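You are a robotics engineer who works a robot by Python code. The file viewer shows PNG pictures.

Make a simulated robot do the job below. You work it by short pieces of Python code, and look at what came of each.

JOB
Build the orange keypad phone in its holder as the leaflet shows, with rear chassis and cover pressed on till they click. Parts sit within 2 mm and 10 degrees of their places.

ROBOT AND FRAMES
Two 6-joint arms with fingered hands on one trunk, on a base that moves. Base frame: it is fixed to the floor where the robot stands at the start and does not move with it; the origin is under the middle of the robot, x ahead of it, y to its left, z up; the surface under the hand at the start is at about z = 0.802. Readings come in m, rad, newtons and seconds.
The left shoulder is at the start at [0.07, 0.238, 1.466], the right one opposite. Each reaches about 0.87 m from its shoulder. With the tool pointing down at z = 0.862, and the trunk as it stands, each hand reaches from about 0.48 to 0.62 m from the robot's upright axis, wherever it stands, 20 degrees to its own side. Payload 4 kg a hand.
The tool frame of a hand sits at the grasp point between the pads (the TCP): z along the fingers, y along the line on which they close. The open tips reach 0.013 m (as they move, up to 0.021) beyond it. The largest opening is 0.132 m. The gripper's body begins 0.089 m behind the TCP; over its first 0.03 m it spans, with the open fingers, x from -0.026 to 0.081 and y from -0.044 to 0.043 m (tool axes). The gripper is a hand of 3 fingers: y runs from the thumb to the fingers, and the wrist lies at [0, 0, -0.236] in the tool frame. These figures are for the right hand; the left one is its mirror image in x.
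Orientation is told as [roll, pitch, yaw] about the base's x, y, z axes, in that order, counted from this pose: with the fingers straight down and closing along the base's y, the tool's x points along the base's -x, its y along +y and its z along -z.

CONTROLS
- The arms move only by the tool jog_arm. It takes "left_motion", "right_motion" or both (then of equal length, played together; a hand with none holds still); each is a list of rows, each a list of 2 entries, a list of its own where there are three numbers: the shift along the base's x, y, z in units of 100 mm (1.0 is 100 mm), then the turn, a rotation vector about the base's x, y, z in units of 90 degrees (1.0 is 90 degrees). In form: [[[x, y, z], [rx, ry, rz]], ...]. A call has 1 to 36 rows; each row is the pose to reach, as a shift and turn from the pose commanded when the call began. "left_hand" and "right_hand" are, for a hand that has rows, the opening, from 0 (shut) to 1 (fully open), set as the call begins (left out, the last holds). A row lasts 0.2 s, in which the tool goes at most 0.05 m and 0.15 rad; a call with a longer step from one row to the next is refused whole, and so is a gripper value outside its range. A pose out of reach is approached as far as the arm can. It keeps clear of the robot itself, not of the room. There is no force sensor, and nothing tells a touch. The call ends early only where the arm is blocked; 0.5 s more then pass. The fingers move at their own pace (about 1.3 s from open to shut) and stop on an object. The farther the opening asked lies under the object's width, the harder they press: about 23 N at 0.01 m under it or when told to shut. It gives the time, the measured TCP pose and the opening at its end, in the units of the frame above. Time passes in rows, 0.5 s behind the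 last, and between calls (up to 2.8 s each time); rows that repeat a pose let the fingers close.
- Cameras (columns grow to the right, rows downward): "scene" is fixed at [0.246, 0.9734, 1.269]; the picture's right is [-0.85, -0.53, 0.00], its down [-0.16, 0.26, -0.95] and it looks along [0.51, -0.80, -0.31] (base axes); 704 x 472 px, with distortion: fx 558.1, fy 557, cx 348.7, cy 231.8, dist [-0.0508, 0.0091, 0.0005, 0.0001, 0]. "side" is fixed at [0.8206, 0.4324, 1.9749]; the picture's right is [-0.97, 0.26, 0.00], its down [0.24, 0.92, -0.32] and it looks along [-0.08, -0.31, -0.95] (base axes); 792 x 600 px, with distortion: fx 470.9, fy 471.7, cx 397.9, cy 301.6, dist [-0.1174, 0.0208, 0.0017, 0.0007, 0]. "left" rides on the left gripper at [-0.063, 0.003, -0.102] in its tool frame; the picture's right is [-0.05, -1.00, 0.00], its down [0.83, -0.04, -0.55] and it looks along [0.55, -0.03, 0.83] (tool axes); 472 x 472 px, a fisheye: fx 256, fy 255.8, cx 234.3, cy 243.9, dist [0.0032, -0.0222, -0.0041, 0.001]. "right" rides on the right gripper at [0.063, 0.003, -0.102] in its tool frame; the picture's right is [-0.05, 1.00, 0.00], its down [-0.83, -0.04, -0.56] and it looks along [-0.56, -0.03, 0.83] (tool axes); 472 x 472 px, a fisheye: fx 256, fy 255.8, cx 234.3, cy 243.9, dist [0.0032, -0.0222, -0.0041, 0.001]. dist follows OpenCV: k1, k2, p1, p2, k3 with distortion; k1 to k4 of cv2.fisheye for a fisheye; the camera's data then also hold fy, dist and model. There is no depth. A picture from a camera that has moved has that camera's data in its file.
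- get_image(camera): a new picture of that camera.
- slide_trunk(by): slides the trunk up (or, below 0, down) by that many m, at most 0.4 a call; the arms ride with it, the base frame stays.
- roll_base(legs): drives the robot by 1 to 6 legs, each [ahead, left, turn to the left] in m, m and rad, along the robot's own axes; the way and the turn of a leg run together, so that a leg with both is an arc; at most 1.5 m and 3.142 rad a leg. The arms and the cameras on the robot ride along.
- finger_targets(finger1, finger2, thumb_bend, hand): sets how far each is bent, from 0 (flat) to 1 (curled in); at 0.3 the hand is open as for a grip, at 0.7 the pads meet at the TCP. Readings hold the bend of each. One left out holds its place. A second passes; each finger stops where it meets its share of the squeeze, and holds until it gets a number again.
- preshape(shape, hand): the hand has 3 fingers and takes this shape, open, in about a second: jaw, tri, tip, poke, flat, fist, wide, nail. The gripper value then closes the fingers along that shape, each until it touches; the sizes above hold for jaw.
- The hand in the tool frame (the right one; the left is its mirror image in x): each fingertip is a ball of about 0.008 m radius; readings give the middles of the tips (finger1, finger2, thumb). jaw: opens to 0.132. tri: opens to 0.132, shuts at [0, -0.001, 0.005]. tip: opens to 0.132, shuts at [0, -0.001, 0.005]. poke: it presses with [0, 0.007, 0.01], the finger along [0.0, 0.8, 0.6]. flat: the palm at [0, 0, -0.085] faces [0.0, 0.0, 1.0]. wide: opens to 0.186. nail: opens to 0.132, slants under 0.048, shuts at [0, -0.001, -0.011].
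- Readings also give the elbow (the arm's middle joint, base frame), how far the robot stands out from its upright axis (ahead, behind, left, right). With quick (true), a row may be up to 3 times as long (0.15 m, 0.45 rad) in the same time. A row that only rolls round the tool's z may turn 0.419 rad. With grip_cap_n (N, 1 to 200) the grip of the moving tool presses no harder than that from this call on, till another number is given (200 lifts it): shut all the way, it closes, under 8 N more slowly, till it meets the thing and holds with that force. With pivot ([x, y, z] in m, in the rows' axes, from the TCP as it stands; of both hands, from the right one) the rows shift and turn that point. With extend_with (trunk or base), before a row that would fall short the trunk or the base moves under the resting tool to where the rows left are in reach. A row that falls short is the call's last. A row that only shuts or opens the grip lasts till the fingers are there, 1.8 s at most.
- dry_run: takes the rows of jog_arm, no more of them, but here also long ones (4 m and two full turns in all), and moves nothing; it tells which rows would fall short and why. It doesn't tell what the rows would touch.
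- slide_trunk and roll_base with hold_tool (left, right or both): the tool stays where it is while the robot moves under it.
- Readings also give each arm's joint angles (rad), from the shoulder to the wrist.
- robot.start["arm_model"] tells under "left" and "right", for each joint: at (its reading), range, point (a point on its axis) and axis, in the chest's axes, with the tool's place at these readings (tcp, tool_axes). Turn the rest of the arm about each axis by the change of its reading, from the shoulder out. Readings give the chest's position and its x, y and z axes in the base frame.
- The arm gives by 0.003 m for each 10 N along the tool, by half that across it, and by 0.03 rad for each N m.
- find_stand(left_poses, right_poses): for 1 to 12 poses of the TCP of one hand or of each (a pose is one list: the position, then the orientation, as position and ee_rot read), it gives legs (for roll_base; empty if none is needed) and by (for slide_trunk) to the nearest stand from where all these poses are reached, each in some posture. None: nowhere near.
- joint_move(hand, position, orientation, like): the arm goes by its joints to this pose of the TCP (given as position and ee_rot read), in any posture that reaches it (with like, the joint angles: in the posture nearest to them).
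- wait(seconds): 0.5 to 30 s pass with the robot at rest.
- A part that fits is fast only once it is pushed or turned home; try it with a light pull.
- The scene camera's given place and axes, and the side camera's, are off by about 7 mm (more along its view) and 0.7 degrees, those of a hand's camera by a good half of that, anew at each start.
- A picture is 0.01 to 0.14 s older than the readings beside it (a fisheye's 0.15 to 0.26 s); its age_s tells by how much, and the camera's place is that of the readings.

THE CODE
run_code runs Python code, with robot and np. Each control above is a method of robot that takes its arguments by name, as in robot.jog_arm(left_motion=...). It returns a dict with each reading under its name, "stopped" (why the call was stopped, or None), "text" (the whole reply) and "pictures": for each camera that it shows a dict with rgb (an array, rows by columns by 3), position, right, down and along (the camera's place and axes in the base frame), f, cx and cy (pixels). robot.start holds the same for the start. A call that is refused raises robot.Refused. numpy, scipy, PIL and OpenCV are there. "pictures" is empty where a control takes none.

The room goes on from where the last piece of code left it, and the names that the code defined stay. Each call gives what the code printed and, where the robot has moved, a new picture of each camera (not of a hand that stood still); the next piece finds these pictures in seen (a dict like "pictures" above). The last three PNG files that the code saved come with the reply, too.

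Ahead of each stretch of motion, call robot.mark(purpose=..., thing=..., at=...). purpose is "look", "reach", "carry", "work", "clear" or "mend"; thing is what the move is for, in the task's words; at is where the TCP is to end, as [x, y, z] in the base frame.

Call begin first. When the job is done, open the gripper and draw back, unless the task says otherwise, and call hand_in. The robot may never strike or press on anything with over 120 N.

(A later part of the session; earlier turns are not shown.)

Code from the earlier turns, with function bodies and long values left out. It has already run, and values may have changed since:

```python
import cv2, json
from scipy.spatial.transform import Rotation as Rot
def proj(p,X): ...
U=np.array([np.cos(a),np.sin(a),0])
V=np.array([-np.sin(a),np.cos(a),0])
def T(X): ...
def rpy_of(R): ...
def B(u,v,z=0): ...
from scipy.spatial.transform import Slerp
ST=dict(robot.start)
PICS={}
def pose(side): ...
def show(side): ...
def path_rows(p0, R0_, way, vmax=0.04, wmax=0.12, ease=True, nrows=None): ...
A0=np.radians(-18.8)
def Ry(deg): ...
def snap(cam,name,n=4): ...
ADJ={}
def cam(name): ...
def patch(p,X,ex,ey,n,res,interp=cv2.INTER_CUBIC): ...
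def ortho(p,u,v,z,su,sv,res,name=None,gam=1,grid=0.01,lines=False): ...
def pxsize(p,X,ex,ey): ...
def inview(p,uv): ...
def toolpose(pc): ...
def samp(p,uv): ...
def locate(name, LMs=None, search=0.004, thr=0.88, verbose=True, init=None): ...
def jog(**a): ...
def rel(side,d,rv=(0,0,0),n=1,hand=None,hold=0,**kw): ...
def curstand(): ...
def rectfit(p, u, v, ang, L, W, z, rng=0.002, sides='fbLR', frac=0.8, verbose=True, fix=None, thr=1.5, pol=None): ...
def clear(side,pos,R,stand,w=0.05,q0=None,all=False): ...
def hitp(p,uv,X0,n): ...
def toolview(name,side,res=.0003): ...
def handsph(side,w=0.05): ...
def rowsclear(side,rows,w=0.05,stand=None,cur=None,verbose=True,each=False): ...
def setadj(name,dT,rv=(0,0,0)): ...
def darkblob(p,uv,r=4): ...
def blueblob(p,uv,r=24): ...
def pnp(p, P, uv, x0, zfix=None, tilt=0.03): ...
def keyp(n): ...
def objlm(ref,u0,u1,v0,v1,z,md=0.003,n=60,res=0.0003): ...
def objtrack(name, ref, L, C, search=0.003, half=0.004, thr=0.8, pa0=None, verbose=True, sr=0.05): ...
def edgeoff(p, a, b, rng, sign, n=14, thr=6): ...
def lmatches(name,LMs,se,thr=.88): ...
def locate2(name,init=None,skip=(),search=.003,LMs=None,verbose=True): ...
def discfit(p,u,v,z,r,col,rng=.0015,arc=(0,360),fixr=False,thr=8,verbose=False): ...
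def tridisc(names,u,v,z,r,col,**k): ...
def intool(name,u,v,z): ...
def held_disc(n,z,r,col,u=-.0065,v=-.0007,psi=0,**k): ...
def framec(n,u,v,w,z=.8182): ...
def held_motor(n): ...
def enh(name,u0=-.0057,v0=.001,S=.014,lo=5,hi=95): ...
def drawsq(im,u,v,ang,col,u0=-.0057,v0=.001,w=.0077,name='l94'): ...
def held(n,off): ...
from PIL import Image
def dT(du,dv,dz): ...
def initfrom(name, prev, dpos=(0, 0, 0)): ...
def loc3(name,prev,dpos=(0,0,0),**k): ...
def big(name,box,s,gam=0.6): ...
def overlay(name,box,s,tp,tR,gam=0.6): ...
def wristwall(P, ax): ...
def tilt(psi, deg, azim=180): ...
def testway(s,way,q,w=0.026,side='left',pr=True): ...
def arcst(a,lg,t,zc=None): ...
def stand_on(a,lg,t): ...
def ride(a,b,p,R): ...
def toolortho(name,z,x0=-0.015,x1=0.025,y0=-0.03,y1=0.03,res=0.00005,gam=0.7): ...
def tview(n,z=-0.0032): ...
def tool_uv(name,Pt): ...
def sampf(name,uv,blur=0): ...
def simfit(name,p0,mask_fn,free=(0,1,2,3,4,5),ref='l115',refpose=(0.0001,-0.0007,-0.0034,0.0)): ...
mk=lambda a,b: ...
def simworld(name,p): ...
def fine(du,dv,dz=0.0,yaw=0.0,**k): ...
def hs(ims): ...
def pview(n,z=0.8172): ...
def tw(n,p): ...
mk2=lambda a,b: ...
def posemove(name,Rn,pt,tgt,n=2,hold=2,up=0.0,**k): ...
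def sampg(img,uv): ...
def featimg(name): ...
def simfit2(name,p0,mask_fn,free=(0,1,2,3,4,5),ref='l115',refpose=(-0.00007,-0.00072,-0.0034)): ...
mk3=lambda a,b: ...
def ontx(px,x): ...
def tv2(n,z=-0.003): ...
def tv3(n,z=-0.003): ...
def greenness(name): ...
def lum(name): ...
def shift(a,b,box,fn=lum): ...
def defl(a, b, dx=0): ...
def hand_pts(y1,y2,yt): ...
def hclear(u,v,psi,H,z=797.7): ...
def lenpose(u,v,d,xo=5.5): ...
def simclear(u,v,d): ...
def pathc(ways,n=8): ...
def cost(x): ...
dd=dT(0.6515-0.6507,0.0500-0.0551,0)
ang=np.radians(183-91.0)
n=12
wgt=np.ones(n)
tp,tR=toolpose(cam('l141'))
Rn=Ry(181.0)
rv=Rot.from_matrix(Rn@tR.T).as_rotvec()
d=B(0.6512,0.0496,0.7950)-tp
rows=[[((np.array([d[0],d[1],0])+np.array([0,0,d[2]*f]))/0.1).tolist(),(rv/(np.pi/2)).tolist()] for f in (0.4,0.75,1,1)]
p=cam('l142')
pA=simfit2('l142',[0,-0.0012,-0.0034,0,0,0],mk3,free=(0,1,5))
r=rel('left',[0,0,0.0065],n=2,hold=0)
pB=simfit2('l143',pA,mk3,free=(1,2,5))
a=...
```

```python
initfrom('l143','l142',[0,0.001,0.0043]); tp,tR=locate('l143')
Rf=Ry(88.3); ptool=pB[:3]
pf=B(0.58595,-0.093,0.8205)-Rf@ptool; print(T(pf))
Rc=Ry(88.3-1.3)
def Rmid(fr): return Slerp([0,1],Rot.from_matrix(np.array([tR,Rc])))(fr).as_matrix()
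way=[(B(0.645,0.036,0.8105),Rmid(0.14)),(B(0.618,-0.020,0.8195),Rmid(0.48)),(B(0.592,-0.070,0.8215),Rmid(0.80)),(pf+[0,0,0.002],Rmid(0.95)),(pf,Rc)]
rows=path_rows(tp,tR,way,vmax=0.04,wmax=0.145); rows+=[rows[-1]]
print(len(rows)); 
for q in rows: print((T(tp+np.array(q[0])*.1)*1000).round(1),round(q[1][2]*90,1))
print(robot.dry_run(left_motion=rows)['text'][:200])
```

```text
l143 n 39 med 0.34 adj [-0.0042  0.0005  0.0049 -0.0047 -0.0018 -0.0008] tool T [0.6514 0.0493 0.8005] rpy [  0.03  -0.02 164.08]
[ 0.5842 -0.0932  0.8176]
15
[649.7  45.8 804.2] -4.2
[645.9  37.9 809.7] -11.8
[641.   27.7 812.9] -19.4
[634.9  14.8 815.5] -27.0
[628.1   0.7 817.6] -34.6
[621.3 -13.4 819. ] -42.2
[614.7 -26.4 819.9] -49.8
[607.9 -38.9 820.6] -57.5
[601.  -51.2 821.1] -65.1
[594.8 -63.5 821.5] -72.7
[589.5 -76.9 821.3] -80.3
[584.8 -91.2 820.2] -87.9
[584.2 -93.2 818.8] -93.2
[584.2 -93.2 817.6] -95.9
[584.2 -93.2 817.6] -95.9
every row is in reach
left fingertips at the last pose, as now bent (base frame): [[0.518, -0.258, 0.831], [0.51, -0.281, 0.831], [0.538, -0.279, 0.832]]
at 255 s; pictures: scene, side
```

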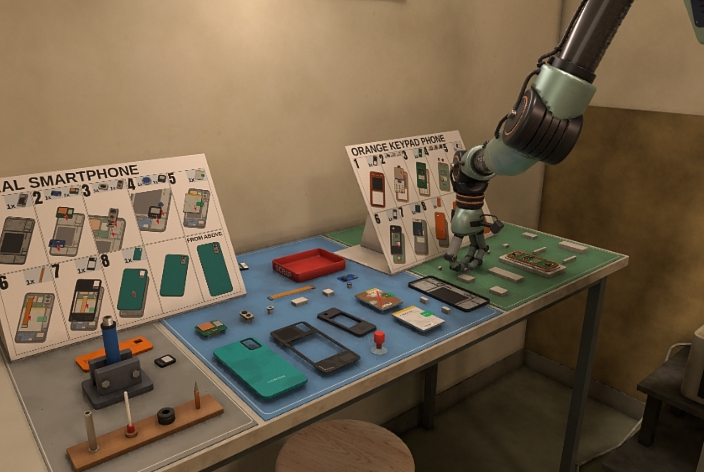

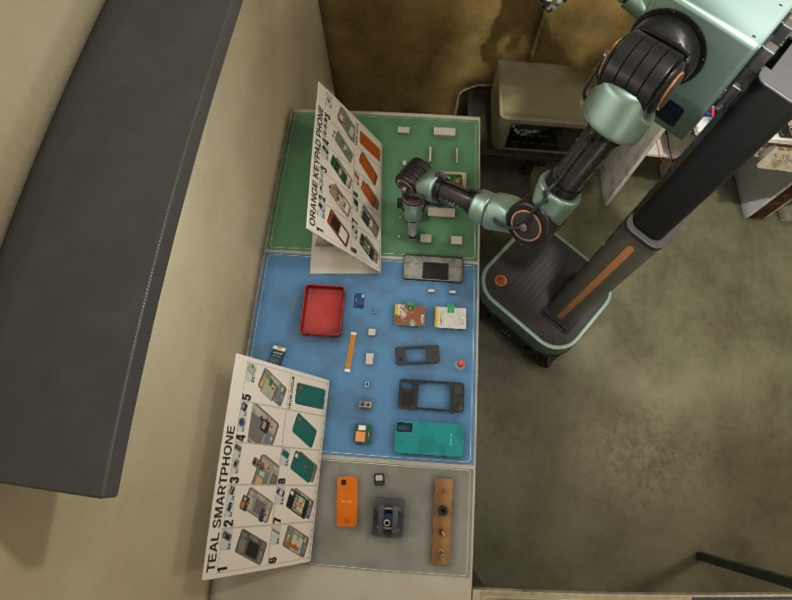

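```python
r=jog(left_motion=rows); show('left'); print(r['stopped'])
snap('left','l144',n=4)
pC=simfit2('l144',pB,mk3,free=(1,2,5))
locate('l144',search=0.006); locate2('l144'); simworld('l144',pC)
Image.fromarray(pview('l144')).save('b.png')
a=np.hstack([cv2.resize(PICS[n]['rgb'][195:295,185:290],None,fx=5,fy=5,interpolation=cv2.INTER_LANCZOS4) for n in('l143','l144')]); Image.fromarray(a).save('a.png')
print({k:ST[k] for k in ST if 'left' in k and ('tip' in k or 'bend' in k)})
```

```text
left pos [ 0.5249 -0.2737  0.8191] T [ 0.5851 -0.0899  0.8191] rpy [ 0.  -0.1 68.2] w 0.0087 q [0.016, 0.031, 0.0, 1.396, 0.031, -1.412, -2.501] base [0.0959, -0.0485, -1.028] chest 1.4563 t 258.4
None
l144 SIM in tool [-0.28 -1.45 -2.95] rot [0.   0.   0.28] rms 0.0712
l144 n 14 med 0.27 adj [ 0.0005  0.0012  0.0026  0.0036  0.0024 -0.0024] tool T [ 0.5847 -0.0923  0.8192] rpy [ 0.04  0.2  68.01]
h_far 0.13  h_near -0.21  h_L1 0.27  h_L2 -0.07  h_R1 0.14  p_far -0.23  p_near 0.09  p_R1 -0.60  
 l144 pts 14 adj [ 0.0012  0.0014  0.0027  0.0024  0.0073 -0.001 ] tool T [584.88 -92.4  819.11] rp [0.32 0.14] psi 86.72
SIM at [586.36 -92.2  822.06] dir 86.44
{'left_bend': [0.73, 0.73, 0.57], 'left_fingertips': [[-0.0117, 0.0116, -0.0106], [0.0111, 0.0119, -0.0108], [0.0001, -0.0136, -0.0125]]}
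at 258 s; pictures: scene, left, side, b.png, a.png
```

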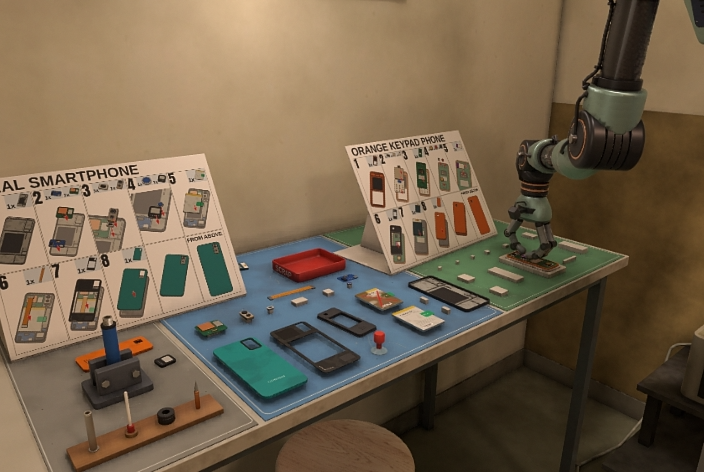

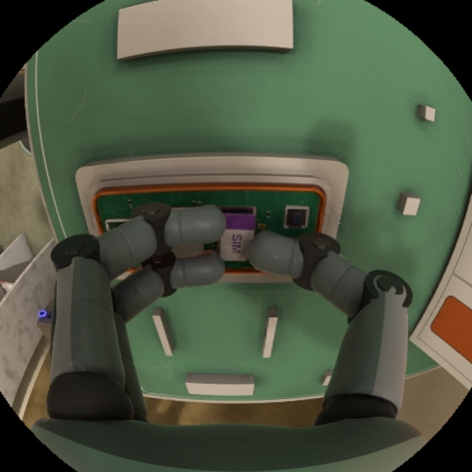

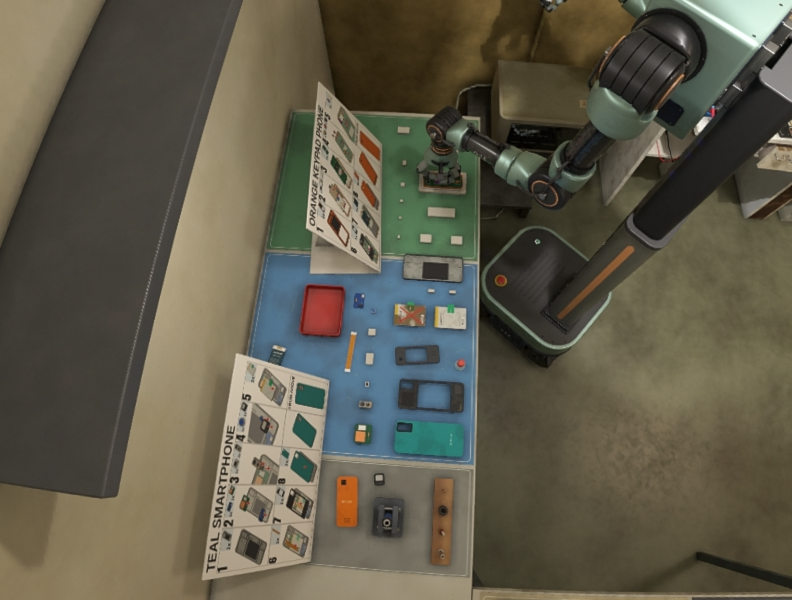

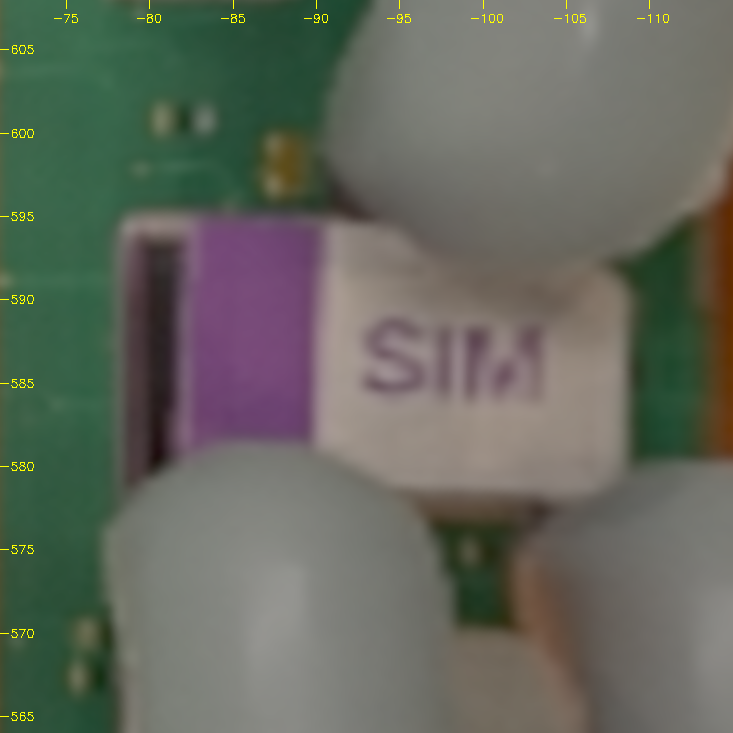

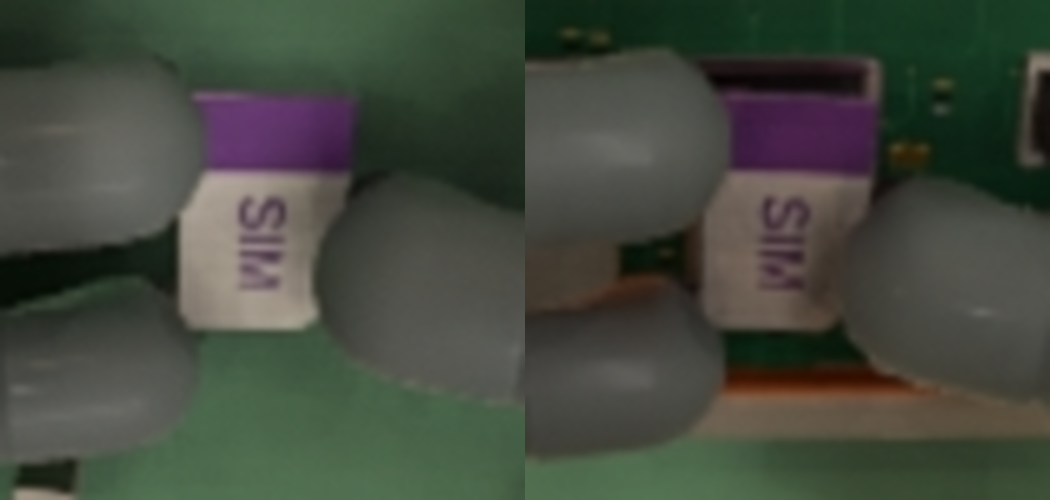

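```python
def purpleang(name,z,u0=0.5863,v0=-0.0922):
    p=cam(name); us=np.linspace(u0-0.003,u0+0.006,19); vs=np.linspace(v0+0.002,v0+0.0085,66); out=[]
    for u in us:
        X=np.array([B(u,v,z) for v in vs]); I=samp(p,proj(p,X)[None])[0]; g=-np.gradient(I[:,1]); g=np.maximum(g,0)**2; out.append((g*vs).sum()/g.sum())
    k=np.polyfit(us-u0,out,1); print('purple boundary v %.2f dir %.2f'%(k[1]*1e3,90+np.degrees(np.arctan(k[0])))); return k
purpleang('l144',0.82206)
d=dT(-0.0004,-0.0008,-0.0026)
r=rel('left',d,rv=(0,0,np.radians(2.4)),n=2,hold=3)
snap('left','l145',n=6)
pD=simfit2('l145',pC,mk3,free=(1,2,5))
locate2('l145',init='l144'); simworld('l145',pD)
Image.fromarray(pview('l145')).save('b.png')
tp,tR=toolpose(cam('l145')); X=T(tp+tR@pD[:3]); purpleang('l145',X[2],X[0],X[1])
```

```text
purple boundary v -87.22 dir 86.71
left pos [ 0.5235 -0.2748  0.8167] T [ 0.5841 -0.0914  0.8167] rpy [ 0.2  0.  70.2] w 0.0088 q [0.017, 0.03, 0.0, 1.386, 0.031, -1.405, -2.466] base [0.0959, -0.0485, -1.028] chest 1.4563 t 259.5
l145 SIM in tool [-0.28 -1.38 -3.05] rot [0.   0.   0.17] rms 0.0723
h_far 0.16  h_near -0.16  h_L1 0.07  h_L2 -0.13  h_R1 0.03  p_far -0.47  p_near 0.09  p_L1 0.19  p_R1 -0.55  p_R2 0.11  
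 l145 pts 14 adj [ 0.0002  0.0017  0.0042  0.0045  0.0075 -0.0004] tool T [583.4  -93.7  816.78] rp [0.55 0.38] psi 88.78
SIM at [584.82 -93.43 819.82] dir 88.61
purple boundary v -88.42 dir 88.18
at 260 s; pictures: scene, side, b.png
```

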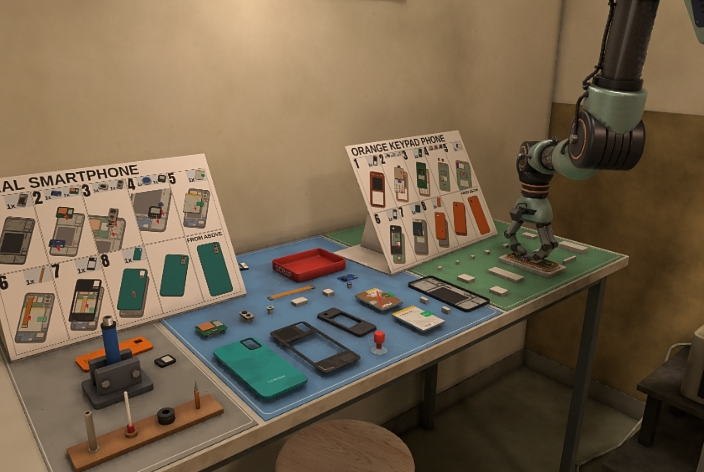

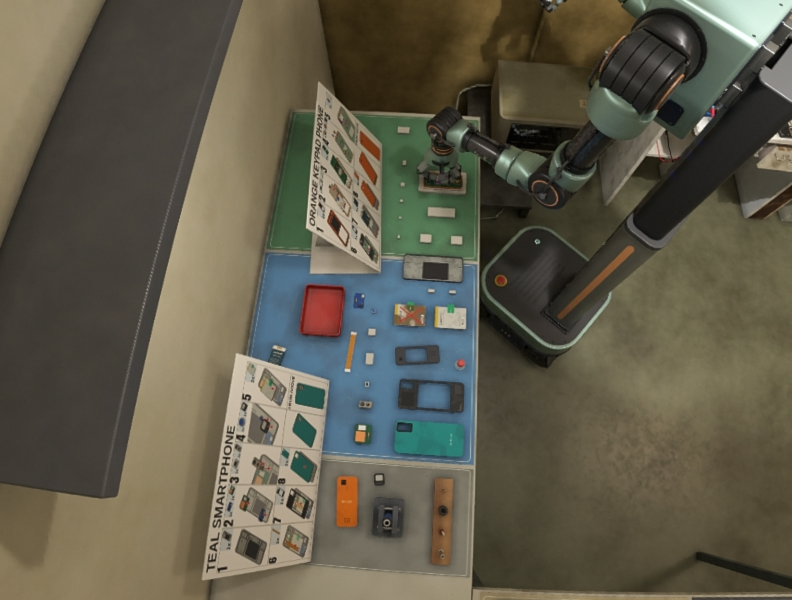

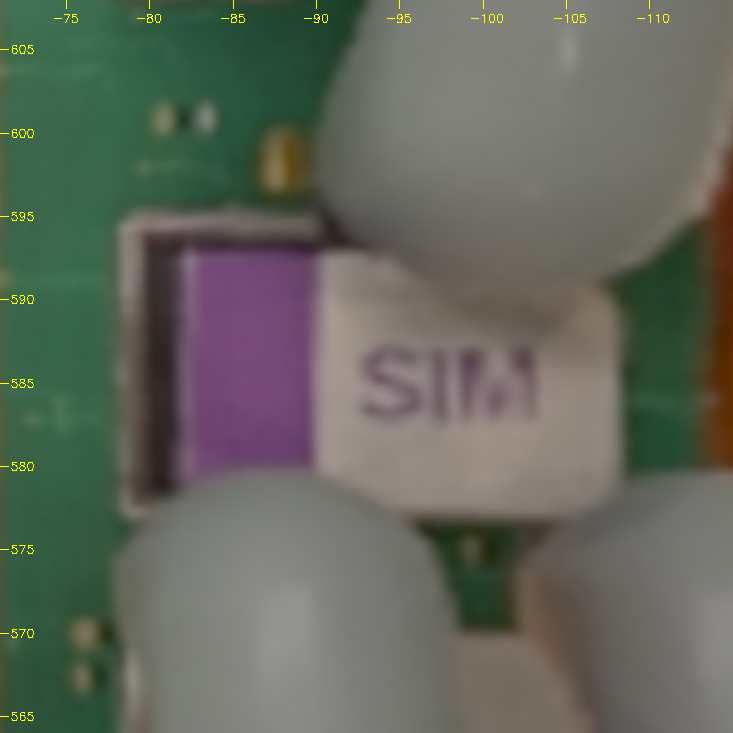

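```python
d=dT(0.0010,0.0004,-0.0009)
r=rel('left',d,rv=(0,0,np.radians(1.0)),n=1,hold=3)
snap('left','l146',n=6)
pE=simfit2('l146',pD,mk3,free=(1,2,5))
locate2('l146',init='l145'); simworld('l146',pE)
Image.fromarray(pview('l146')).save('b.png')
tp,tR=toolpose(cam('l146')); X=T(tp+tR@pE[:3]); purpleang('l146',X[2],X[0],X[1])
```

```text
left pos [ 0.525  -0.2755  0.8166] T [ 0.5858 -0.0916  0.8166] rpy [ 0.   0.1 71.5] w 0.0088 q [0.017, 0.031, 0.0, 1.382, 0.033, -1.398, -2.445] base [0.0959, -0.0485, -1.028] chest 1.4563 t 260.8
l146 SIM in tool [-0.28 -1.37 -3.1 ] rot [ 0.    0.   -0.18] rms 0.072
h_far 0.11  h_near -0.17  h_L1 0.10  h_L2 -0.23  h_R1 0.12  p_far -0.42  p_near 0.14  p_L1 0.20  p_R1 -0.34  
 l146 pts 16 adj [-0.      0.0028  0.0042  0.0037  0.004  -0.001 ] tool T [584.14 -93.43 815.66] rp [0.21 0.36] psi 90.09
SIM at [585.52 -93.12 818.75] dir 90.26
purple boundary v -88.09 dir 89.24
at 261 s; pictures: scene, side, b.png
```

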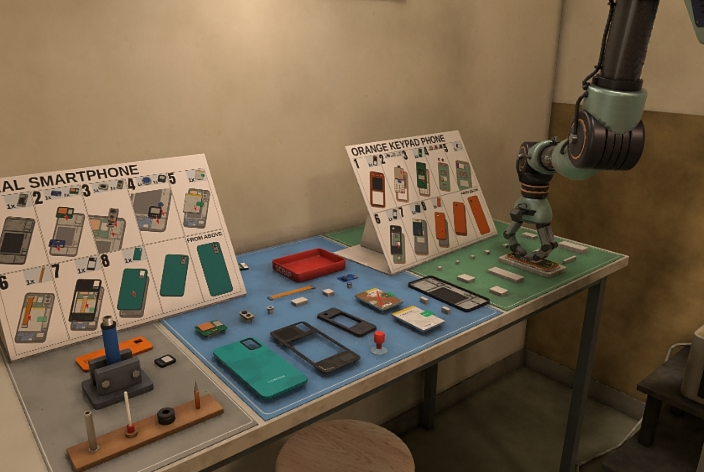

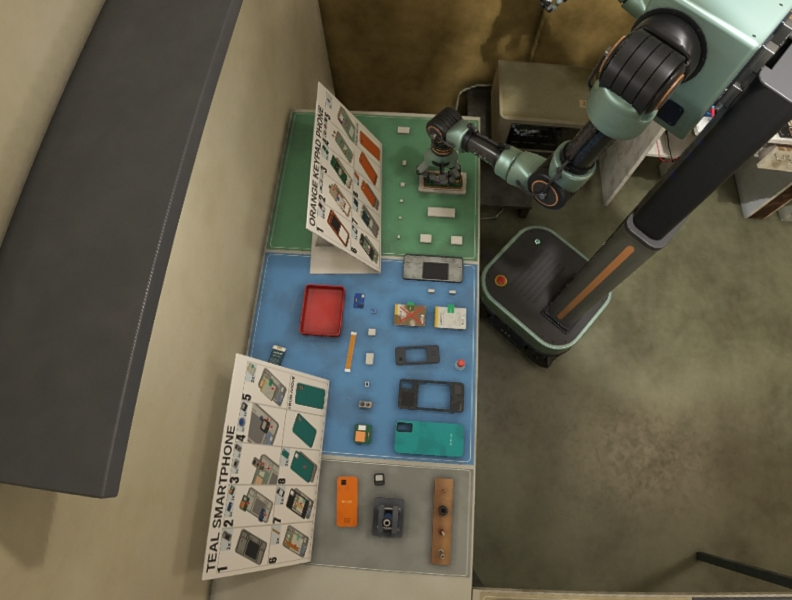

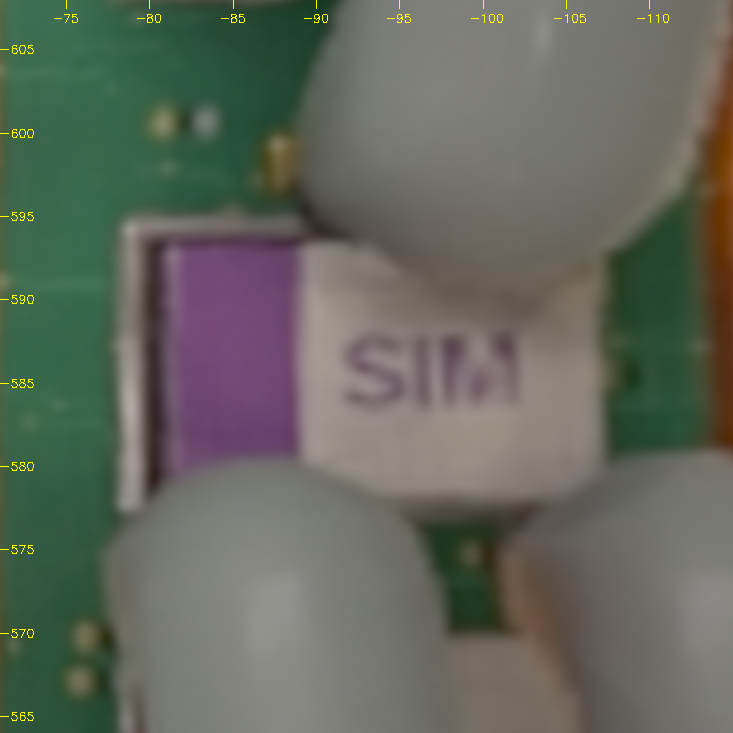

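```python
robot.mark(purpose='clear',thing='SIM card',at=B(0.586,-0.093,0.83).tolist())
r=rel('left',[0,0,0],n=1,hand=0.12,hold=3)
snap('left','l147',n=6)
locate2('l147',init='l146')
Image.fromarray(pview('l147')).save('b.png')
print(rectfit(cam('l147'),0.58595,-0.093,89.6,0.025,0.015,0.8170,rng=0.0007))
```

```text
left pos [ 0.5249 -0.2755  0.8166] T [ 0.5857 -0.0916  0.8166] rpy [ 0.   0.1 71.5] w 0.0149 q [0.017, 0.031, 0.0, 1.382, 0.033, -1.398, -2.445] base [0.0959, -0.0485, -1.028] chest 1.4563 t 262.4
h_far 0.14  h_near -0.12  h_L1 0.11  h_L2 -0.20  h_R1 0.06  p_far -0.36  p_near 0.17  p_R1 -0.33  
 l147 pts 17 adj [-0.0002  0.0028  0.0042  0.004   0.0032 -0.0012] tool T [584.07 -93.45 815.66] rp [0.17 0.38] psi 90.1
rect u 585.79 v -92.43 ang 92.04 L 25.59 W 15.12 {'f': 3, 'b': 15, 'L': 20, 'R': 20}
(np.float64(0.5857861867465172), np.float64(-0.09242793660070199), np.float64(92.03724780829646), np.float64(0.02558883865092607), np.float64(0.015124511205207393))
at 262 s; pictures: scene, left, side, b.png
```

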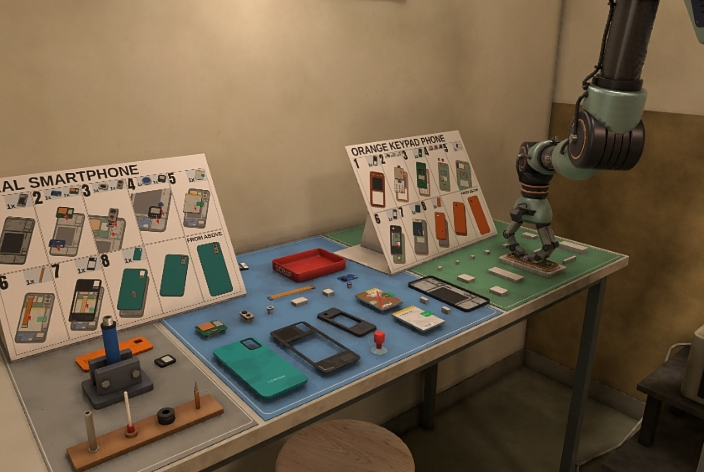

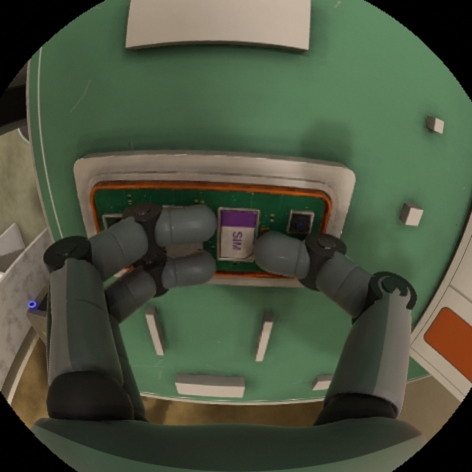

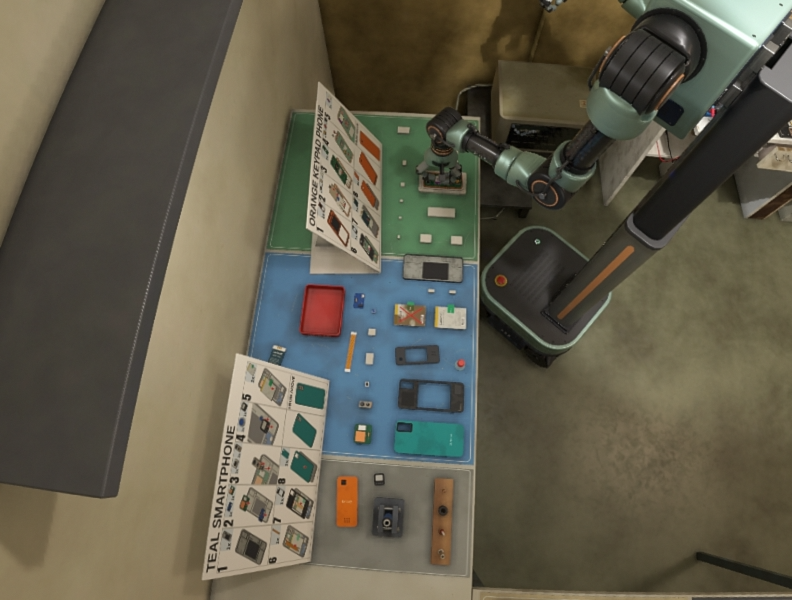

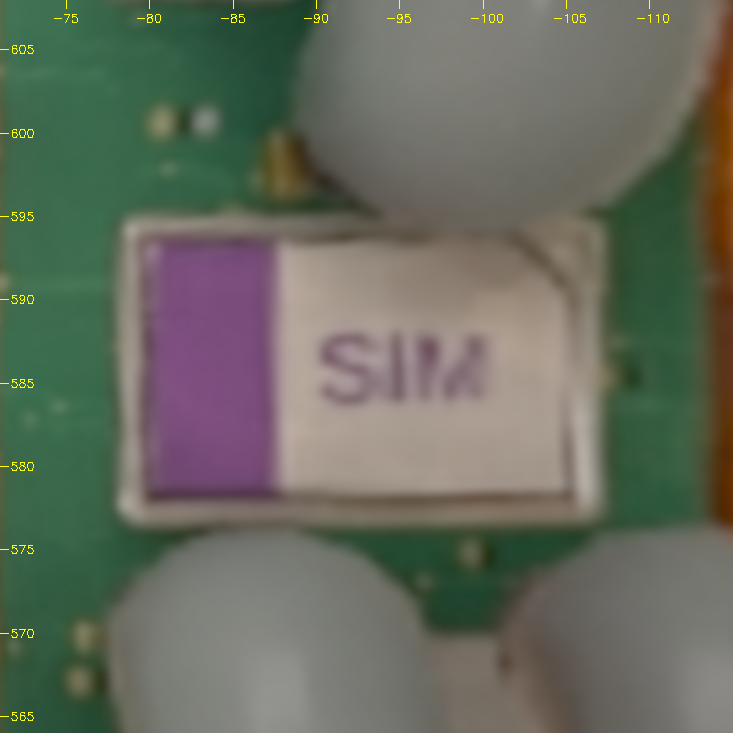

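```python
ims=[]
for n in ['l36','l38','l39','l46','l104','l112']:
    try:
        p=cam(n); tp,_=toolpose(p); print(n,T(p['position']).round(3), n in ADJ, round(pxsize(p,B(0.618,0.421,0.803),U,V)[1]*1000,2))
        o=ortho(p,0.618,0.421,0.803,0.15,0.10,0.0003,gam=0.6); cv2.putText(o,n,(40,60),0,.7,(255,0,0),2); ims.append(o)
    except Exception as e: print(n,e)
Image.fromarray(np.vstack([np.hstack(ims[:3]),np.hstack(ims[3:6])])).save('a.png')
print([ (k,v['cam']) for k,v in PICS.items()][:80])
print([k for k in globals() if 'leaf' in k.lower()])
```

```text
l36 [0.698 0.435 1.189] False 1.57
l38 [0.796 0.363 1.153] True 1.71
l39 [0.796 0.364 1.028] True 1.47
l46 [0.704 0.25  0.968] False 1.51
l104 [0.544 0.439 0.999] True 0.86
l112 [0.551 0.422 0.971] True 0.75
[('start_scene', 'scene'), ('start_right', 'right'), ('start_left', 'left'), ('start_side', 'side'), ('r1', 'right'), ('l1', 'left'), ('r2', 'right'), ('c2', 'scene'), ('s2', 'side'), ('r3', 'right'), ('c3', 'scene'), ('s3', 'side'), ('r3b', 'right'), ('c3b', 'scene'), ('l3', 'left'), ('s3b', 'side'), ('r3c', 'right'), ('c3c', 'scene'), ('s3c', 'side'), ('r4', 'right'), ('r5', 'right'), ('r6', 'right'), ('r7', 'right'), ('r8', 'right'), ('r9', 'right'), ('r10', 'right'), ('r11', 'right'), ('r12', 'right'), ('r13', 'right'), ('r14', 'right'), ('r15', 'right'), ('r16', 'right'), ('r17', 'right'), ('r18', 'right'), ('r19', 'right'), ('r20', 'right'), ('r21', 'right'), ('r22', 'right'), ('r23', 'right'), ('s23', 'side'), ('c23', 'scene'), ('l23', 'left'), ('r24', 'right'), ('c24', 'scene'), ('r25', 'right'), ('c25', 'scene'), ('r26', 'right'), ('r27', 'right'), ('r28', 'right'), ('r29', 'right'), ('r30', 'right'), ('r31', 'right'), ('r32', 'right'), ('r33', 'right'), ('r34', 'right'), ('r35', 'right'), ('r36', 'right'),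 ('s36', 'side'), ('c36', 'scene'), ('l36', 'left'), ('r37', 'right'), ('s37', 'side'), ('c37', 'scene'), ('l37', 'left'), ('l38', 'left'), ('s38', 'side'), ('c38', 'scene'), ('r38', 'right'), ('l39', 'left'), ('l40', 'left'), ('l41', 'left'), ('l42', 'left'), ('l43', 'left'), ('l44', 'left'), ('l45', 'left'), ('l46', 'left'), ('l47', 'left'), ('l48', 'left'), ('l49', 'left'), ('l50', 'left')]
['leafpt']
at 262 s; pictures: a.png
```

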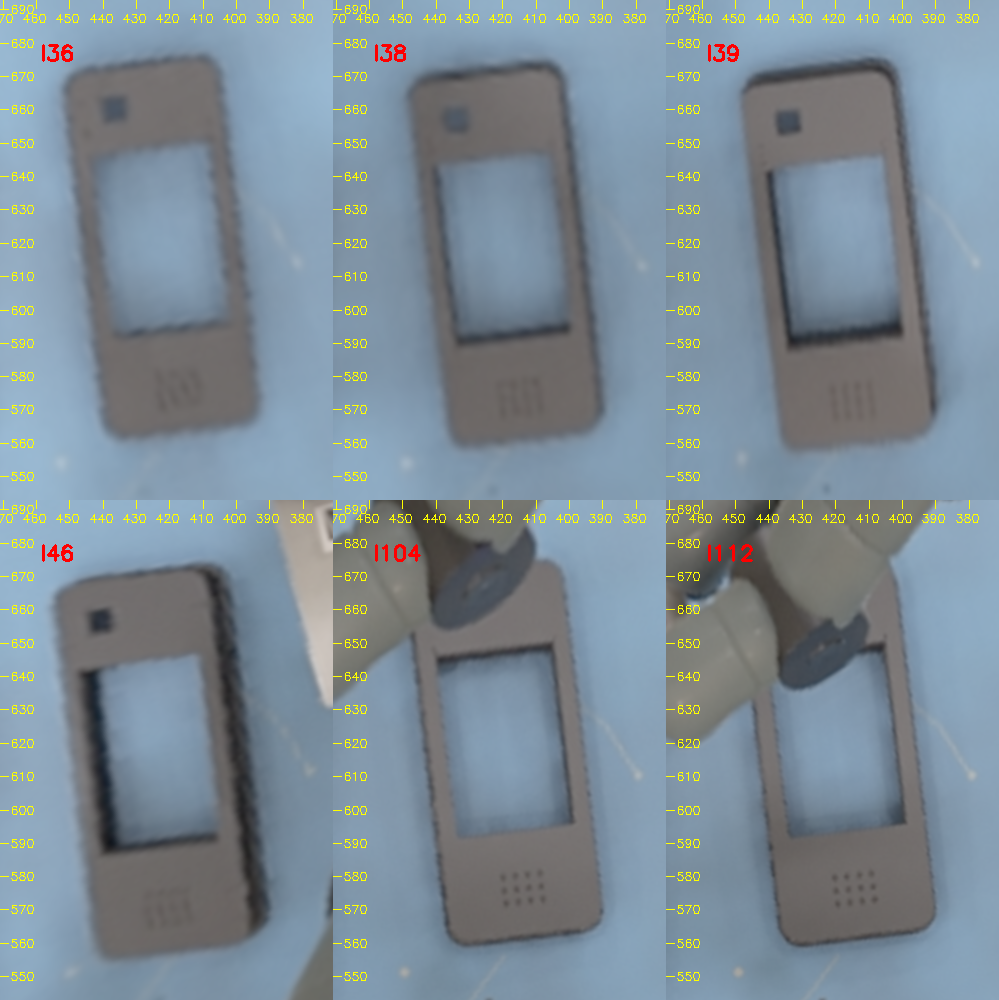

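```python
def leafX(v,z): return B(0.7386-0.0721*v+0.5785*(z-0.8),v,z)
C=leafX(0.0,0.86); e1=leafX(-0.01,0.86)-C; e1/=np.linalg.norm(e1); e2=leafX(0,0.85)-C; e2-=e1*(e2@e1); e2/=np.linalg.norm(e2)
sc=[]
for n,v in PICS.items():
    if v['cam'] in('left','right'):
        try:
            p=cam(n); pts=[leafX(vv,0.86) for vv in(0.15,0,-0.15)]
            if all(np.dot(X-p['position'],p['along'])>0.03 and inview(p,proj(p,X)) for X in pts): sc.append((max(pxsize(p,X,e1,e2)[1] for X in pts),n))
        except Exception as e: pass
sc.sort(); print(sc[:25])
```

```text
[(np.float64(0.0019787199377154434), 'r31'), (np.float64(0.0020525202643543305), 'r3b'), (np.float64(0.0020635436923054752), 'r3c'), (np.float64(0.0020650921041311), 'r3'), (np.float64(0.002107374341700419), 'r37'), (np.float64(0.0021413803017335965), 'r2'), (np.float64(0.002181218278625622), 'r1'), (np.float64(0.0024273195837922062), 'start_right'), (np.float64(0.0027055584473591543), 'r4'), (np.float64(0.008586854812102283), 'l54')]
at 262 s; pictures: none, as the robot has not moved
```

```python
rowsI=[]
for vv in (0.17,0.085,0.0,-0.085,-0.165):
    sc=[]; X=leafX(vv,0.86)
    for n,v in PICS.items():
        if v['cam'] in('left','right'):
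            p=cam(n)
            if np.dot(X-p['position'],p['along'])>0.03 and inview(p,proj(p,X)):
                uv=proj(p,X)
                if uv[1]<330: sc.append((pxsize(p,X,e1,e2)[1],n))
    sc.sort(); print(vv,[(round(a*1000,2),b) for a,b in sc[:4]])
    ims=[]
    for a,n in sc[:2]:
        o,_=patch(cam(n),X,e1,e2,(260,400),0.00035); o=np.ascontiguousarray((255*(np.clip(o,0,255)/255)**0.8).astype(np.uint8)); cv2.putText(o,n,(5,20),0,.6,(255,0,0),2); ims.append(o)
    rowsI.append(np.vstack(ims))
Image.fromarray(np.hstack(rowsI)).save('a.png')
```

```text
0.17 [(np.float64(0.61), 'r5'), (np.float64(0.62), 'r8'), (np.float64(0.62), 'r7'), (np.float64(0.62), 'r6')]
0.085 [(np.float64(0.46), 'r10'), (np.float64(0.46), 'r11'), (np.float64(0.47), 'r12'), (np.float64(0.47), 'r16')]
0.0 [(np.float64(0.32), 'l85'), (np.float64(0.4), 'l82'), (np.float64(0.4), 'l91'), (np.float64(0.41), 'l94')]
-0.085 [(np.float64(0.39), 'l75'), (np.float64(0.41), 'l78'), (np.float64(1.49), 'r1'), (np.float64(1.51), 'r3b')]
-0.165 [(np.float64(1.53), 'l60'), (np.float64(1.59), 'start_right'), (np.float64(1.63), 'r1'), (np.float64(1.71), 'r38')]
at 262 s; pictures: a.png
```

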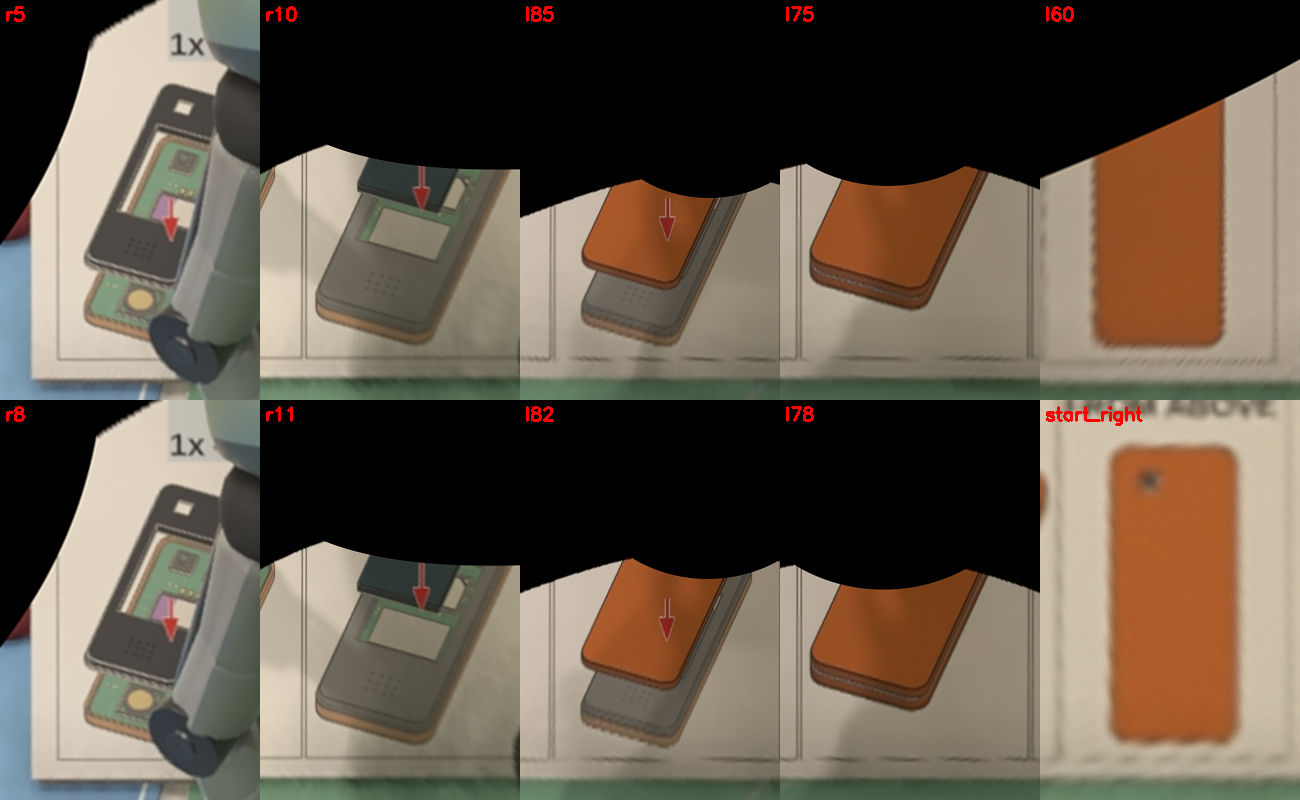

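```python
for n in ['l104','l112','l39']:
    for z in (0.8053,):
        print(n,z); rectfit(cam(n),0.618,0.4195,7,0.114,0.049,z,rng=0.003,frac=.6,sides='fbLR' if n=='l39' else 'bLR'); rectfit(cam(n),0.620,0.4195,7,0.054,0.035,z,rng=0.003,frac=.7)
a=ortho(cam('l112'),0.600,0.420,0.8053,0.095,0.07,0.0001,gam=0.5)
X=leafX(0.17,0.845); o,_=patch(cam('r8'),X,e1,e2,(600,950),0.0001,cv2.INTER_LANCZOS4)
Image.fromarray(np.hstack([a,np.clip(o,0,255).astype(np.uint8)])).save('a.png')
p=cam('l46'); uv=proj(p,B(0.618,0.42,0.803)); print(uv)
big('l46',(int(uv[0])-50,int(uv[1])-50,int(uv[0])+50,int(uv[1])+50),8,0.5)
```

```text
l104 0.8053
rect u 617.23 v 419.75 ang 6.75 L 114.00 W 47.68 {'b': 25, 'L': 25, 'R': 25}
rect u 620.38 v 419.29 ang 6.70 L 53.72 W 35.02 {'f': 23, 'b': 14, 'L': 24, 'R': 13}
l112 0.8053
rect u 617.30 v 419.58 ang 6.73 L 114.00 W 47.38 {'b': 25, 'L': 21, 'R': 25}
rect u 620.88 v 419.41 ang 6.79 L 54.83 W 34.88 {'f': 6, 'b': 16, 'L': 22, 'R': 15}
l39 0.8053
rect u 618.13 v 418.21 ang 6.91 L 114.36 W 48.22 {'f': 24, 'b': 11, 'L': 25, 'R': 23}
rect u 619.04 v 418.70 ang 7.11 L 53.97 W 32.75 {'f': 24, 'b': 14, 'L': 25, 'R': 18}
[267.2575 312.4251]
at 262 s; pictures: a.png
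```

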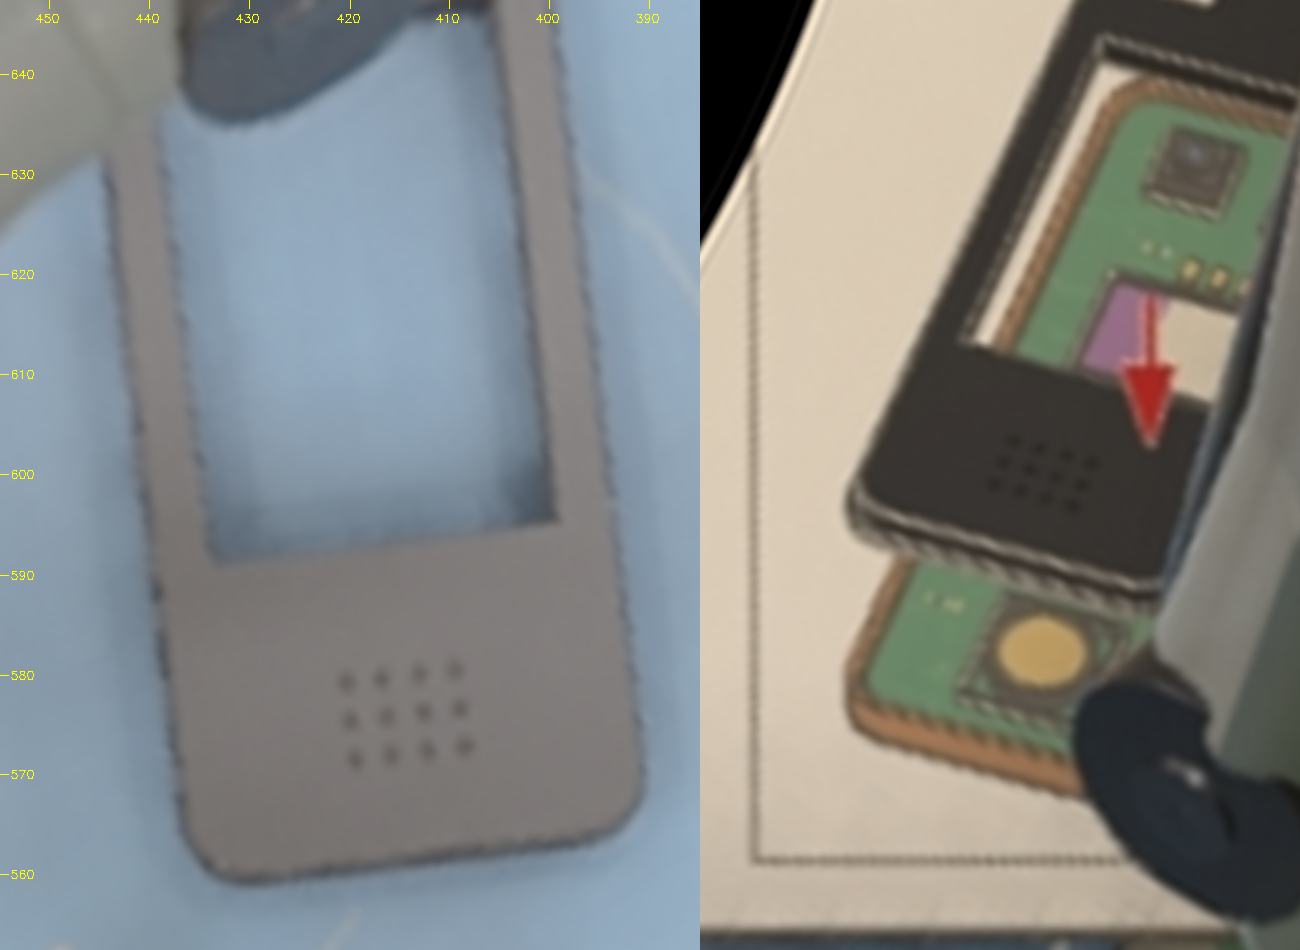

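```python
def lf(n,vv,z,res=0.00006,s=(640,480)):
    o,_=patch(cam(n),leafX(vv,z),e1,e2,s,res,cv2.INTER_LANCZOS4); o=np.clip(o,0,255).astype(float); lo,hi=np.percentile(o,0.5),np.percentile(o,99.5)
    o=np.ascontiguousarray((255*np.clip((o-lo)/(hi-lo),0,1)**0.7).astype(np.uint8)); cv2.putText(o,n,(5,20),0,.6,(255,0,0),2); return o
A=np.vstack([np.hstack([lf('r7',0.172,0.833),lf('r11',0.088,0.824)]),np.hstack([lf('l85',0.005,0.830),lf('l75',-0.093,0.832)])])
Image.fromarray(A).save('a.png')
```

```text
at 262 s; pictures: a.png
```

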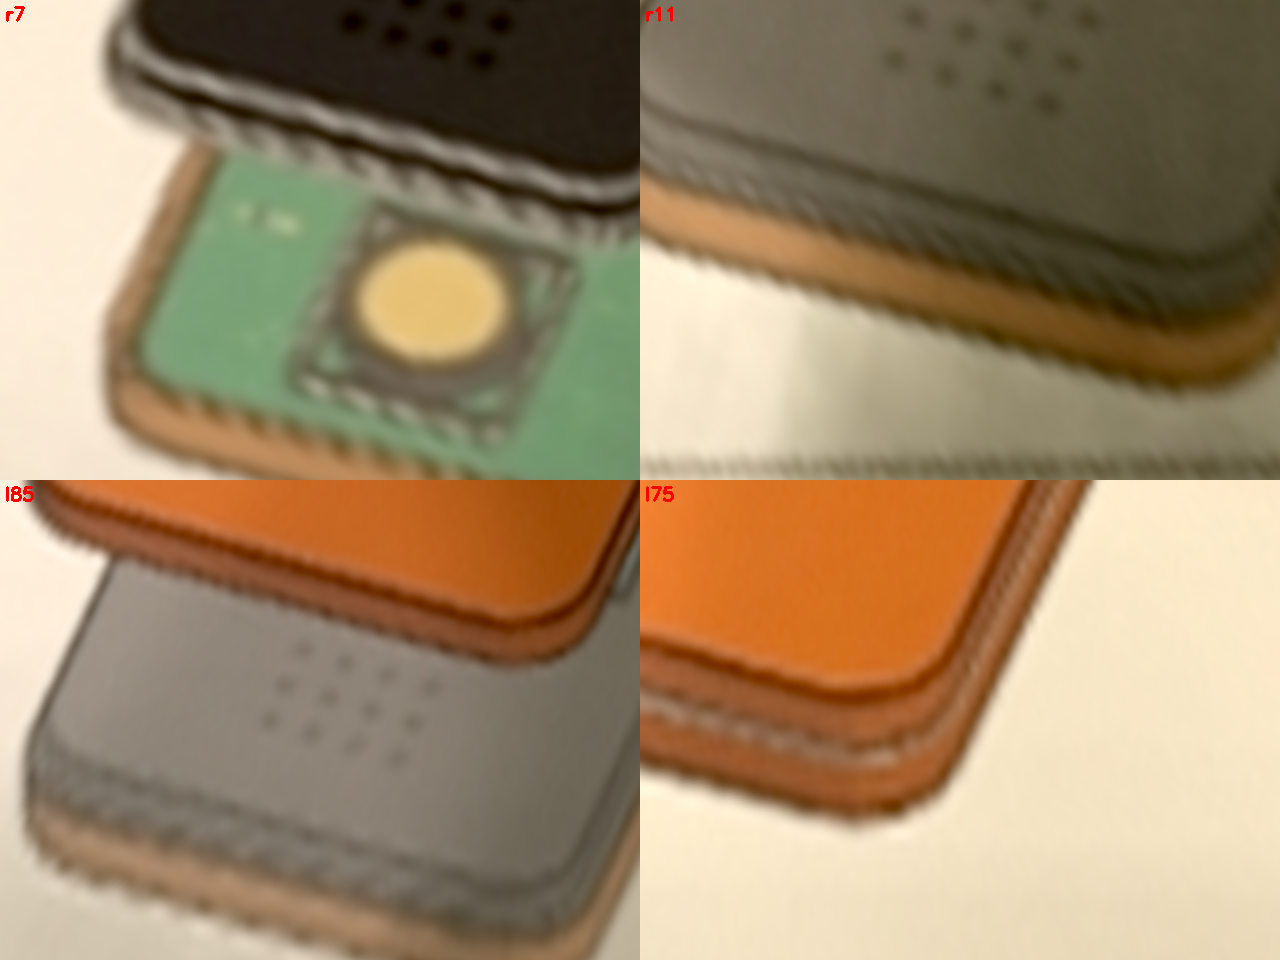

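```python
cur=pose('left'); print(T(cur[0]))
offs=np.array([0.0012,0.0019,0.0009]) # reading - vision (T)
way=[(B(0.5857,-0.0916,0.832),Ry(90.3)),(B(0.590,-0.04,0.858),Ry(100)),(B(0.605,0.20,0.868),Ry(145)),(B(0.6185,0.421,0.855),Ry(186.8))]
rows=path_rows(cur[0],cur[1],way,vmax=0.042,wmax=0.12); rows+=[rows[-1]]*2
print(len(rows)); print(rowsclear('left',rows,0.02,curstand(),cur))
print(robot.dry_run(left_motion=rows)['text'][:300])
```

```text
[ 0.5857 -0.0916  0.8166]
18
left 18 rows; min clear (d,sphere,row) {} ikerr 0.0 q6 min -1.52 q2 0.03 1.19 elbow min 1.18 q7 -2.42 -1.19
[({}, array([ 0.019 ,  0.0332,  0.    ,  1.4404,  0.0327, -1.4622, -2.4196]), np.float64(3.2633985424143026e-09), array([ 0.5256, -0.2741,  0.8368])), ({}, array([-0.0634,  0.1316,  0.    ,  1.5827,  0.1308, -1.5219, -2.2954]), np.float64(4.0169122542198053e-13), array([ 0.5415, -0.2376,  0.8563])), ({}, array([-0.134 ,  0.2348,  0.    ,  1.6474,  0.2325, -1.514 , -2.1608]), np.float64(1.4227826562039633e-12), array([ 0.5562, -0.203 ,  0.8604])), ({}, array([-0.2044,  0.3437,  0.    ,  1.692 ,  0.3371, -1.4834, -2.0193]), np.float64(3.165049520055507e-12), array([ 0.5702, -0.1696,  0.8629])), ({}, array([-0.279 ,  0.46  ,  0.    ,  1.722 ,  0.4453, -1.4306, -1.8743]), np.float64(1.478869032675292e-11), array([ 0.584 , -0.136 ,  0.8649])), ({}, array([-0.3588,  0.5811,  0.    ,  1.7374,  0.5541, -1.3554, -1.7301]), np.float64(9.295773950782076e-11), array([ 0.5977, -0.1024,  0.8664])), ({}, array([-0.4444,  0.7039,  0.    ,  1.7383,  0.6613, -1.2593, -1.5914]), np.float64(6.931274402648707e-10), array([ 0.6114, -0.0688,  0.8673])), ({}, array([-0.5356,  0.8245,  0.    ,  1.7248,  0.7666, -1.1459, -1.4626]), np.float64(5.3423221458417036e-09), array([ 0.625 , -0.0353,  0.8679])), ({}, array([-0.631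 ,  0.9386,  0.    ,  1.697 ,  0.8715, -1.0207, -1.3488]), np.float64(3.749529729876889e-14), array([ 0.6387, -0.0019,  0.868 ])), ({}, array([-0.7265,  1.0397,  0.    ,  1.6541,  0.9794, -0.8915, -1.2573]), np.float64(2.1187538465668735e-12), array([0.6524, 0.0315, 0.8675])), ({}, array([-0.815 ,  1.12  ,  0.    ,  1.5956,  1.096 , -0.7698, -1.1991]), np.float64(4.061556808178307e-11), array([0.6661, 0.0648, 0.8663])), ({}, array([-0.8854,  1.1714,  0.    ,  1.5212,  1.2279, -0.6703, -1.1863]), np.float64(1.0770240359265982e-10), array([0.6797, 0.098 , 0.8644])), ({}, array([-0.9257,  1.1891,  0.    ,  1.4298,  1.375 , -0.6075, -1.2247]), np.float64(4.627710675648055e-12), array([0.6933, 0.1313, 0.8619])), ({}, array([-0.9284,  1.1751,  0.    ,  1.3195,  1.5233, -0.5887, -1.3017]), np.float64(2.660515751770569e-14), array([0.7069, 0.1644, 0.8588])), ({}, array([-0.907 ,  1.151 ,  0.    ,  1.229 ,  1.616 , -0.6005, -1.3654]), np.float64(8.525469143285704e-09), array([0.7164, 0.1876, 0.8563])), ({}, array([-0.889 ,  1.1358,  0.    ,  1.1788,  1.6565, -0.613 , -1.3977]), np.float64(6.528862611615716e-12), array([0.7212, 0.1992, 0.855 ])), ({}, array([-0.889 ,  1.1358,  0.    ,  1.1788,  1.6565, -0.613 , -1.3977]), np.float64(6.528862611615716e-12), array([0.7212, 0.1992, 0.855 ])), ({}, array([-0.889 ,  1.1358,  0.    ,  1.1788,  1.6565, -0.613 , -1.3977]), np.float64(6.528862611615716e-12), array([0.7212, 0.1992, 0.855 ]))]
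every row is in reach
left fingertips at the last pose, as now bent (base frame): [[0.706, 0.187, 0.865], [0.73, 0.182, 0.866], [0.725, 0.217, 0.867]]
at 262 s; pictures: scene, side
```

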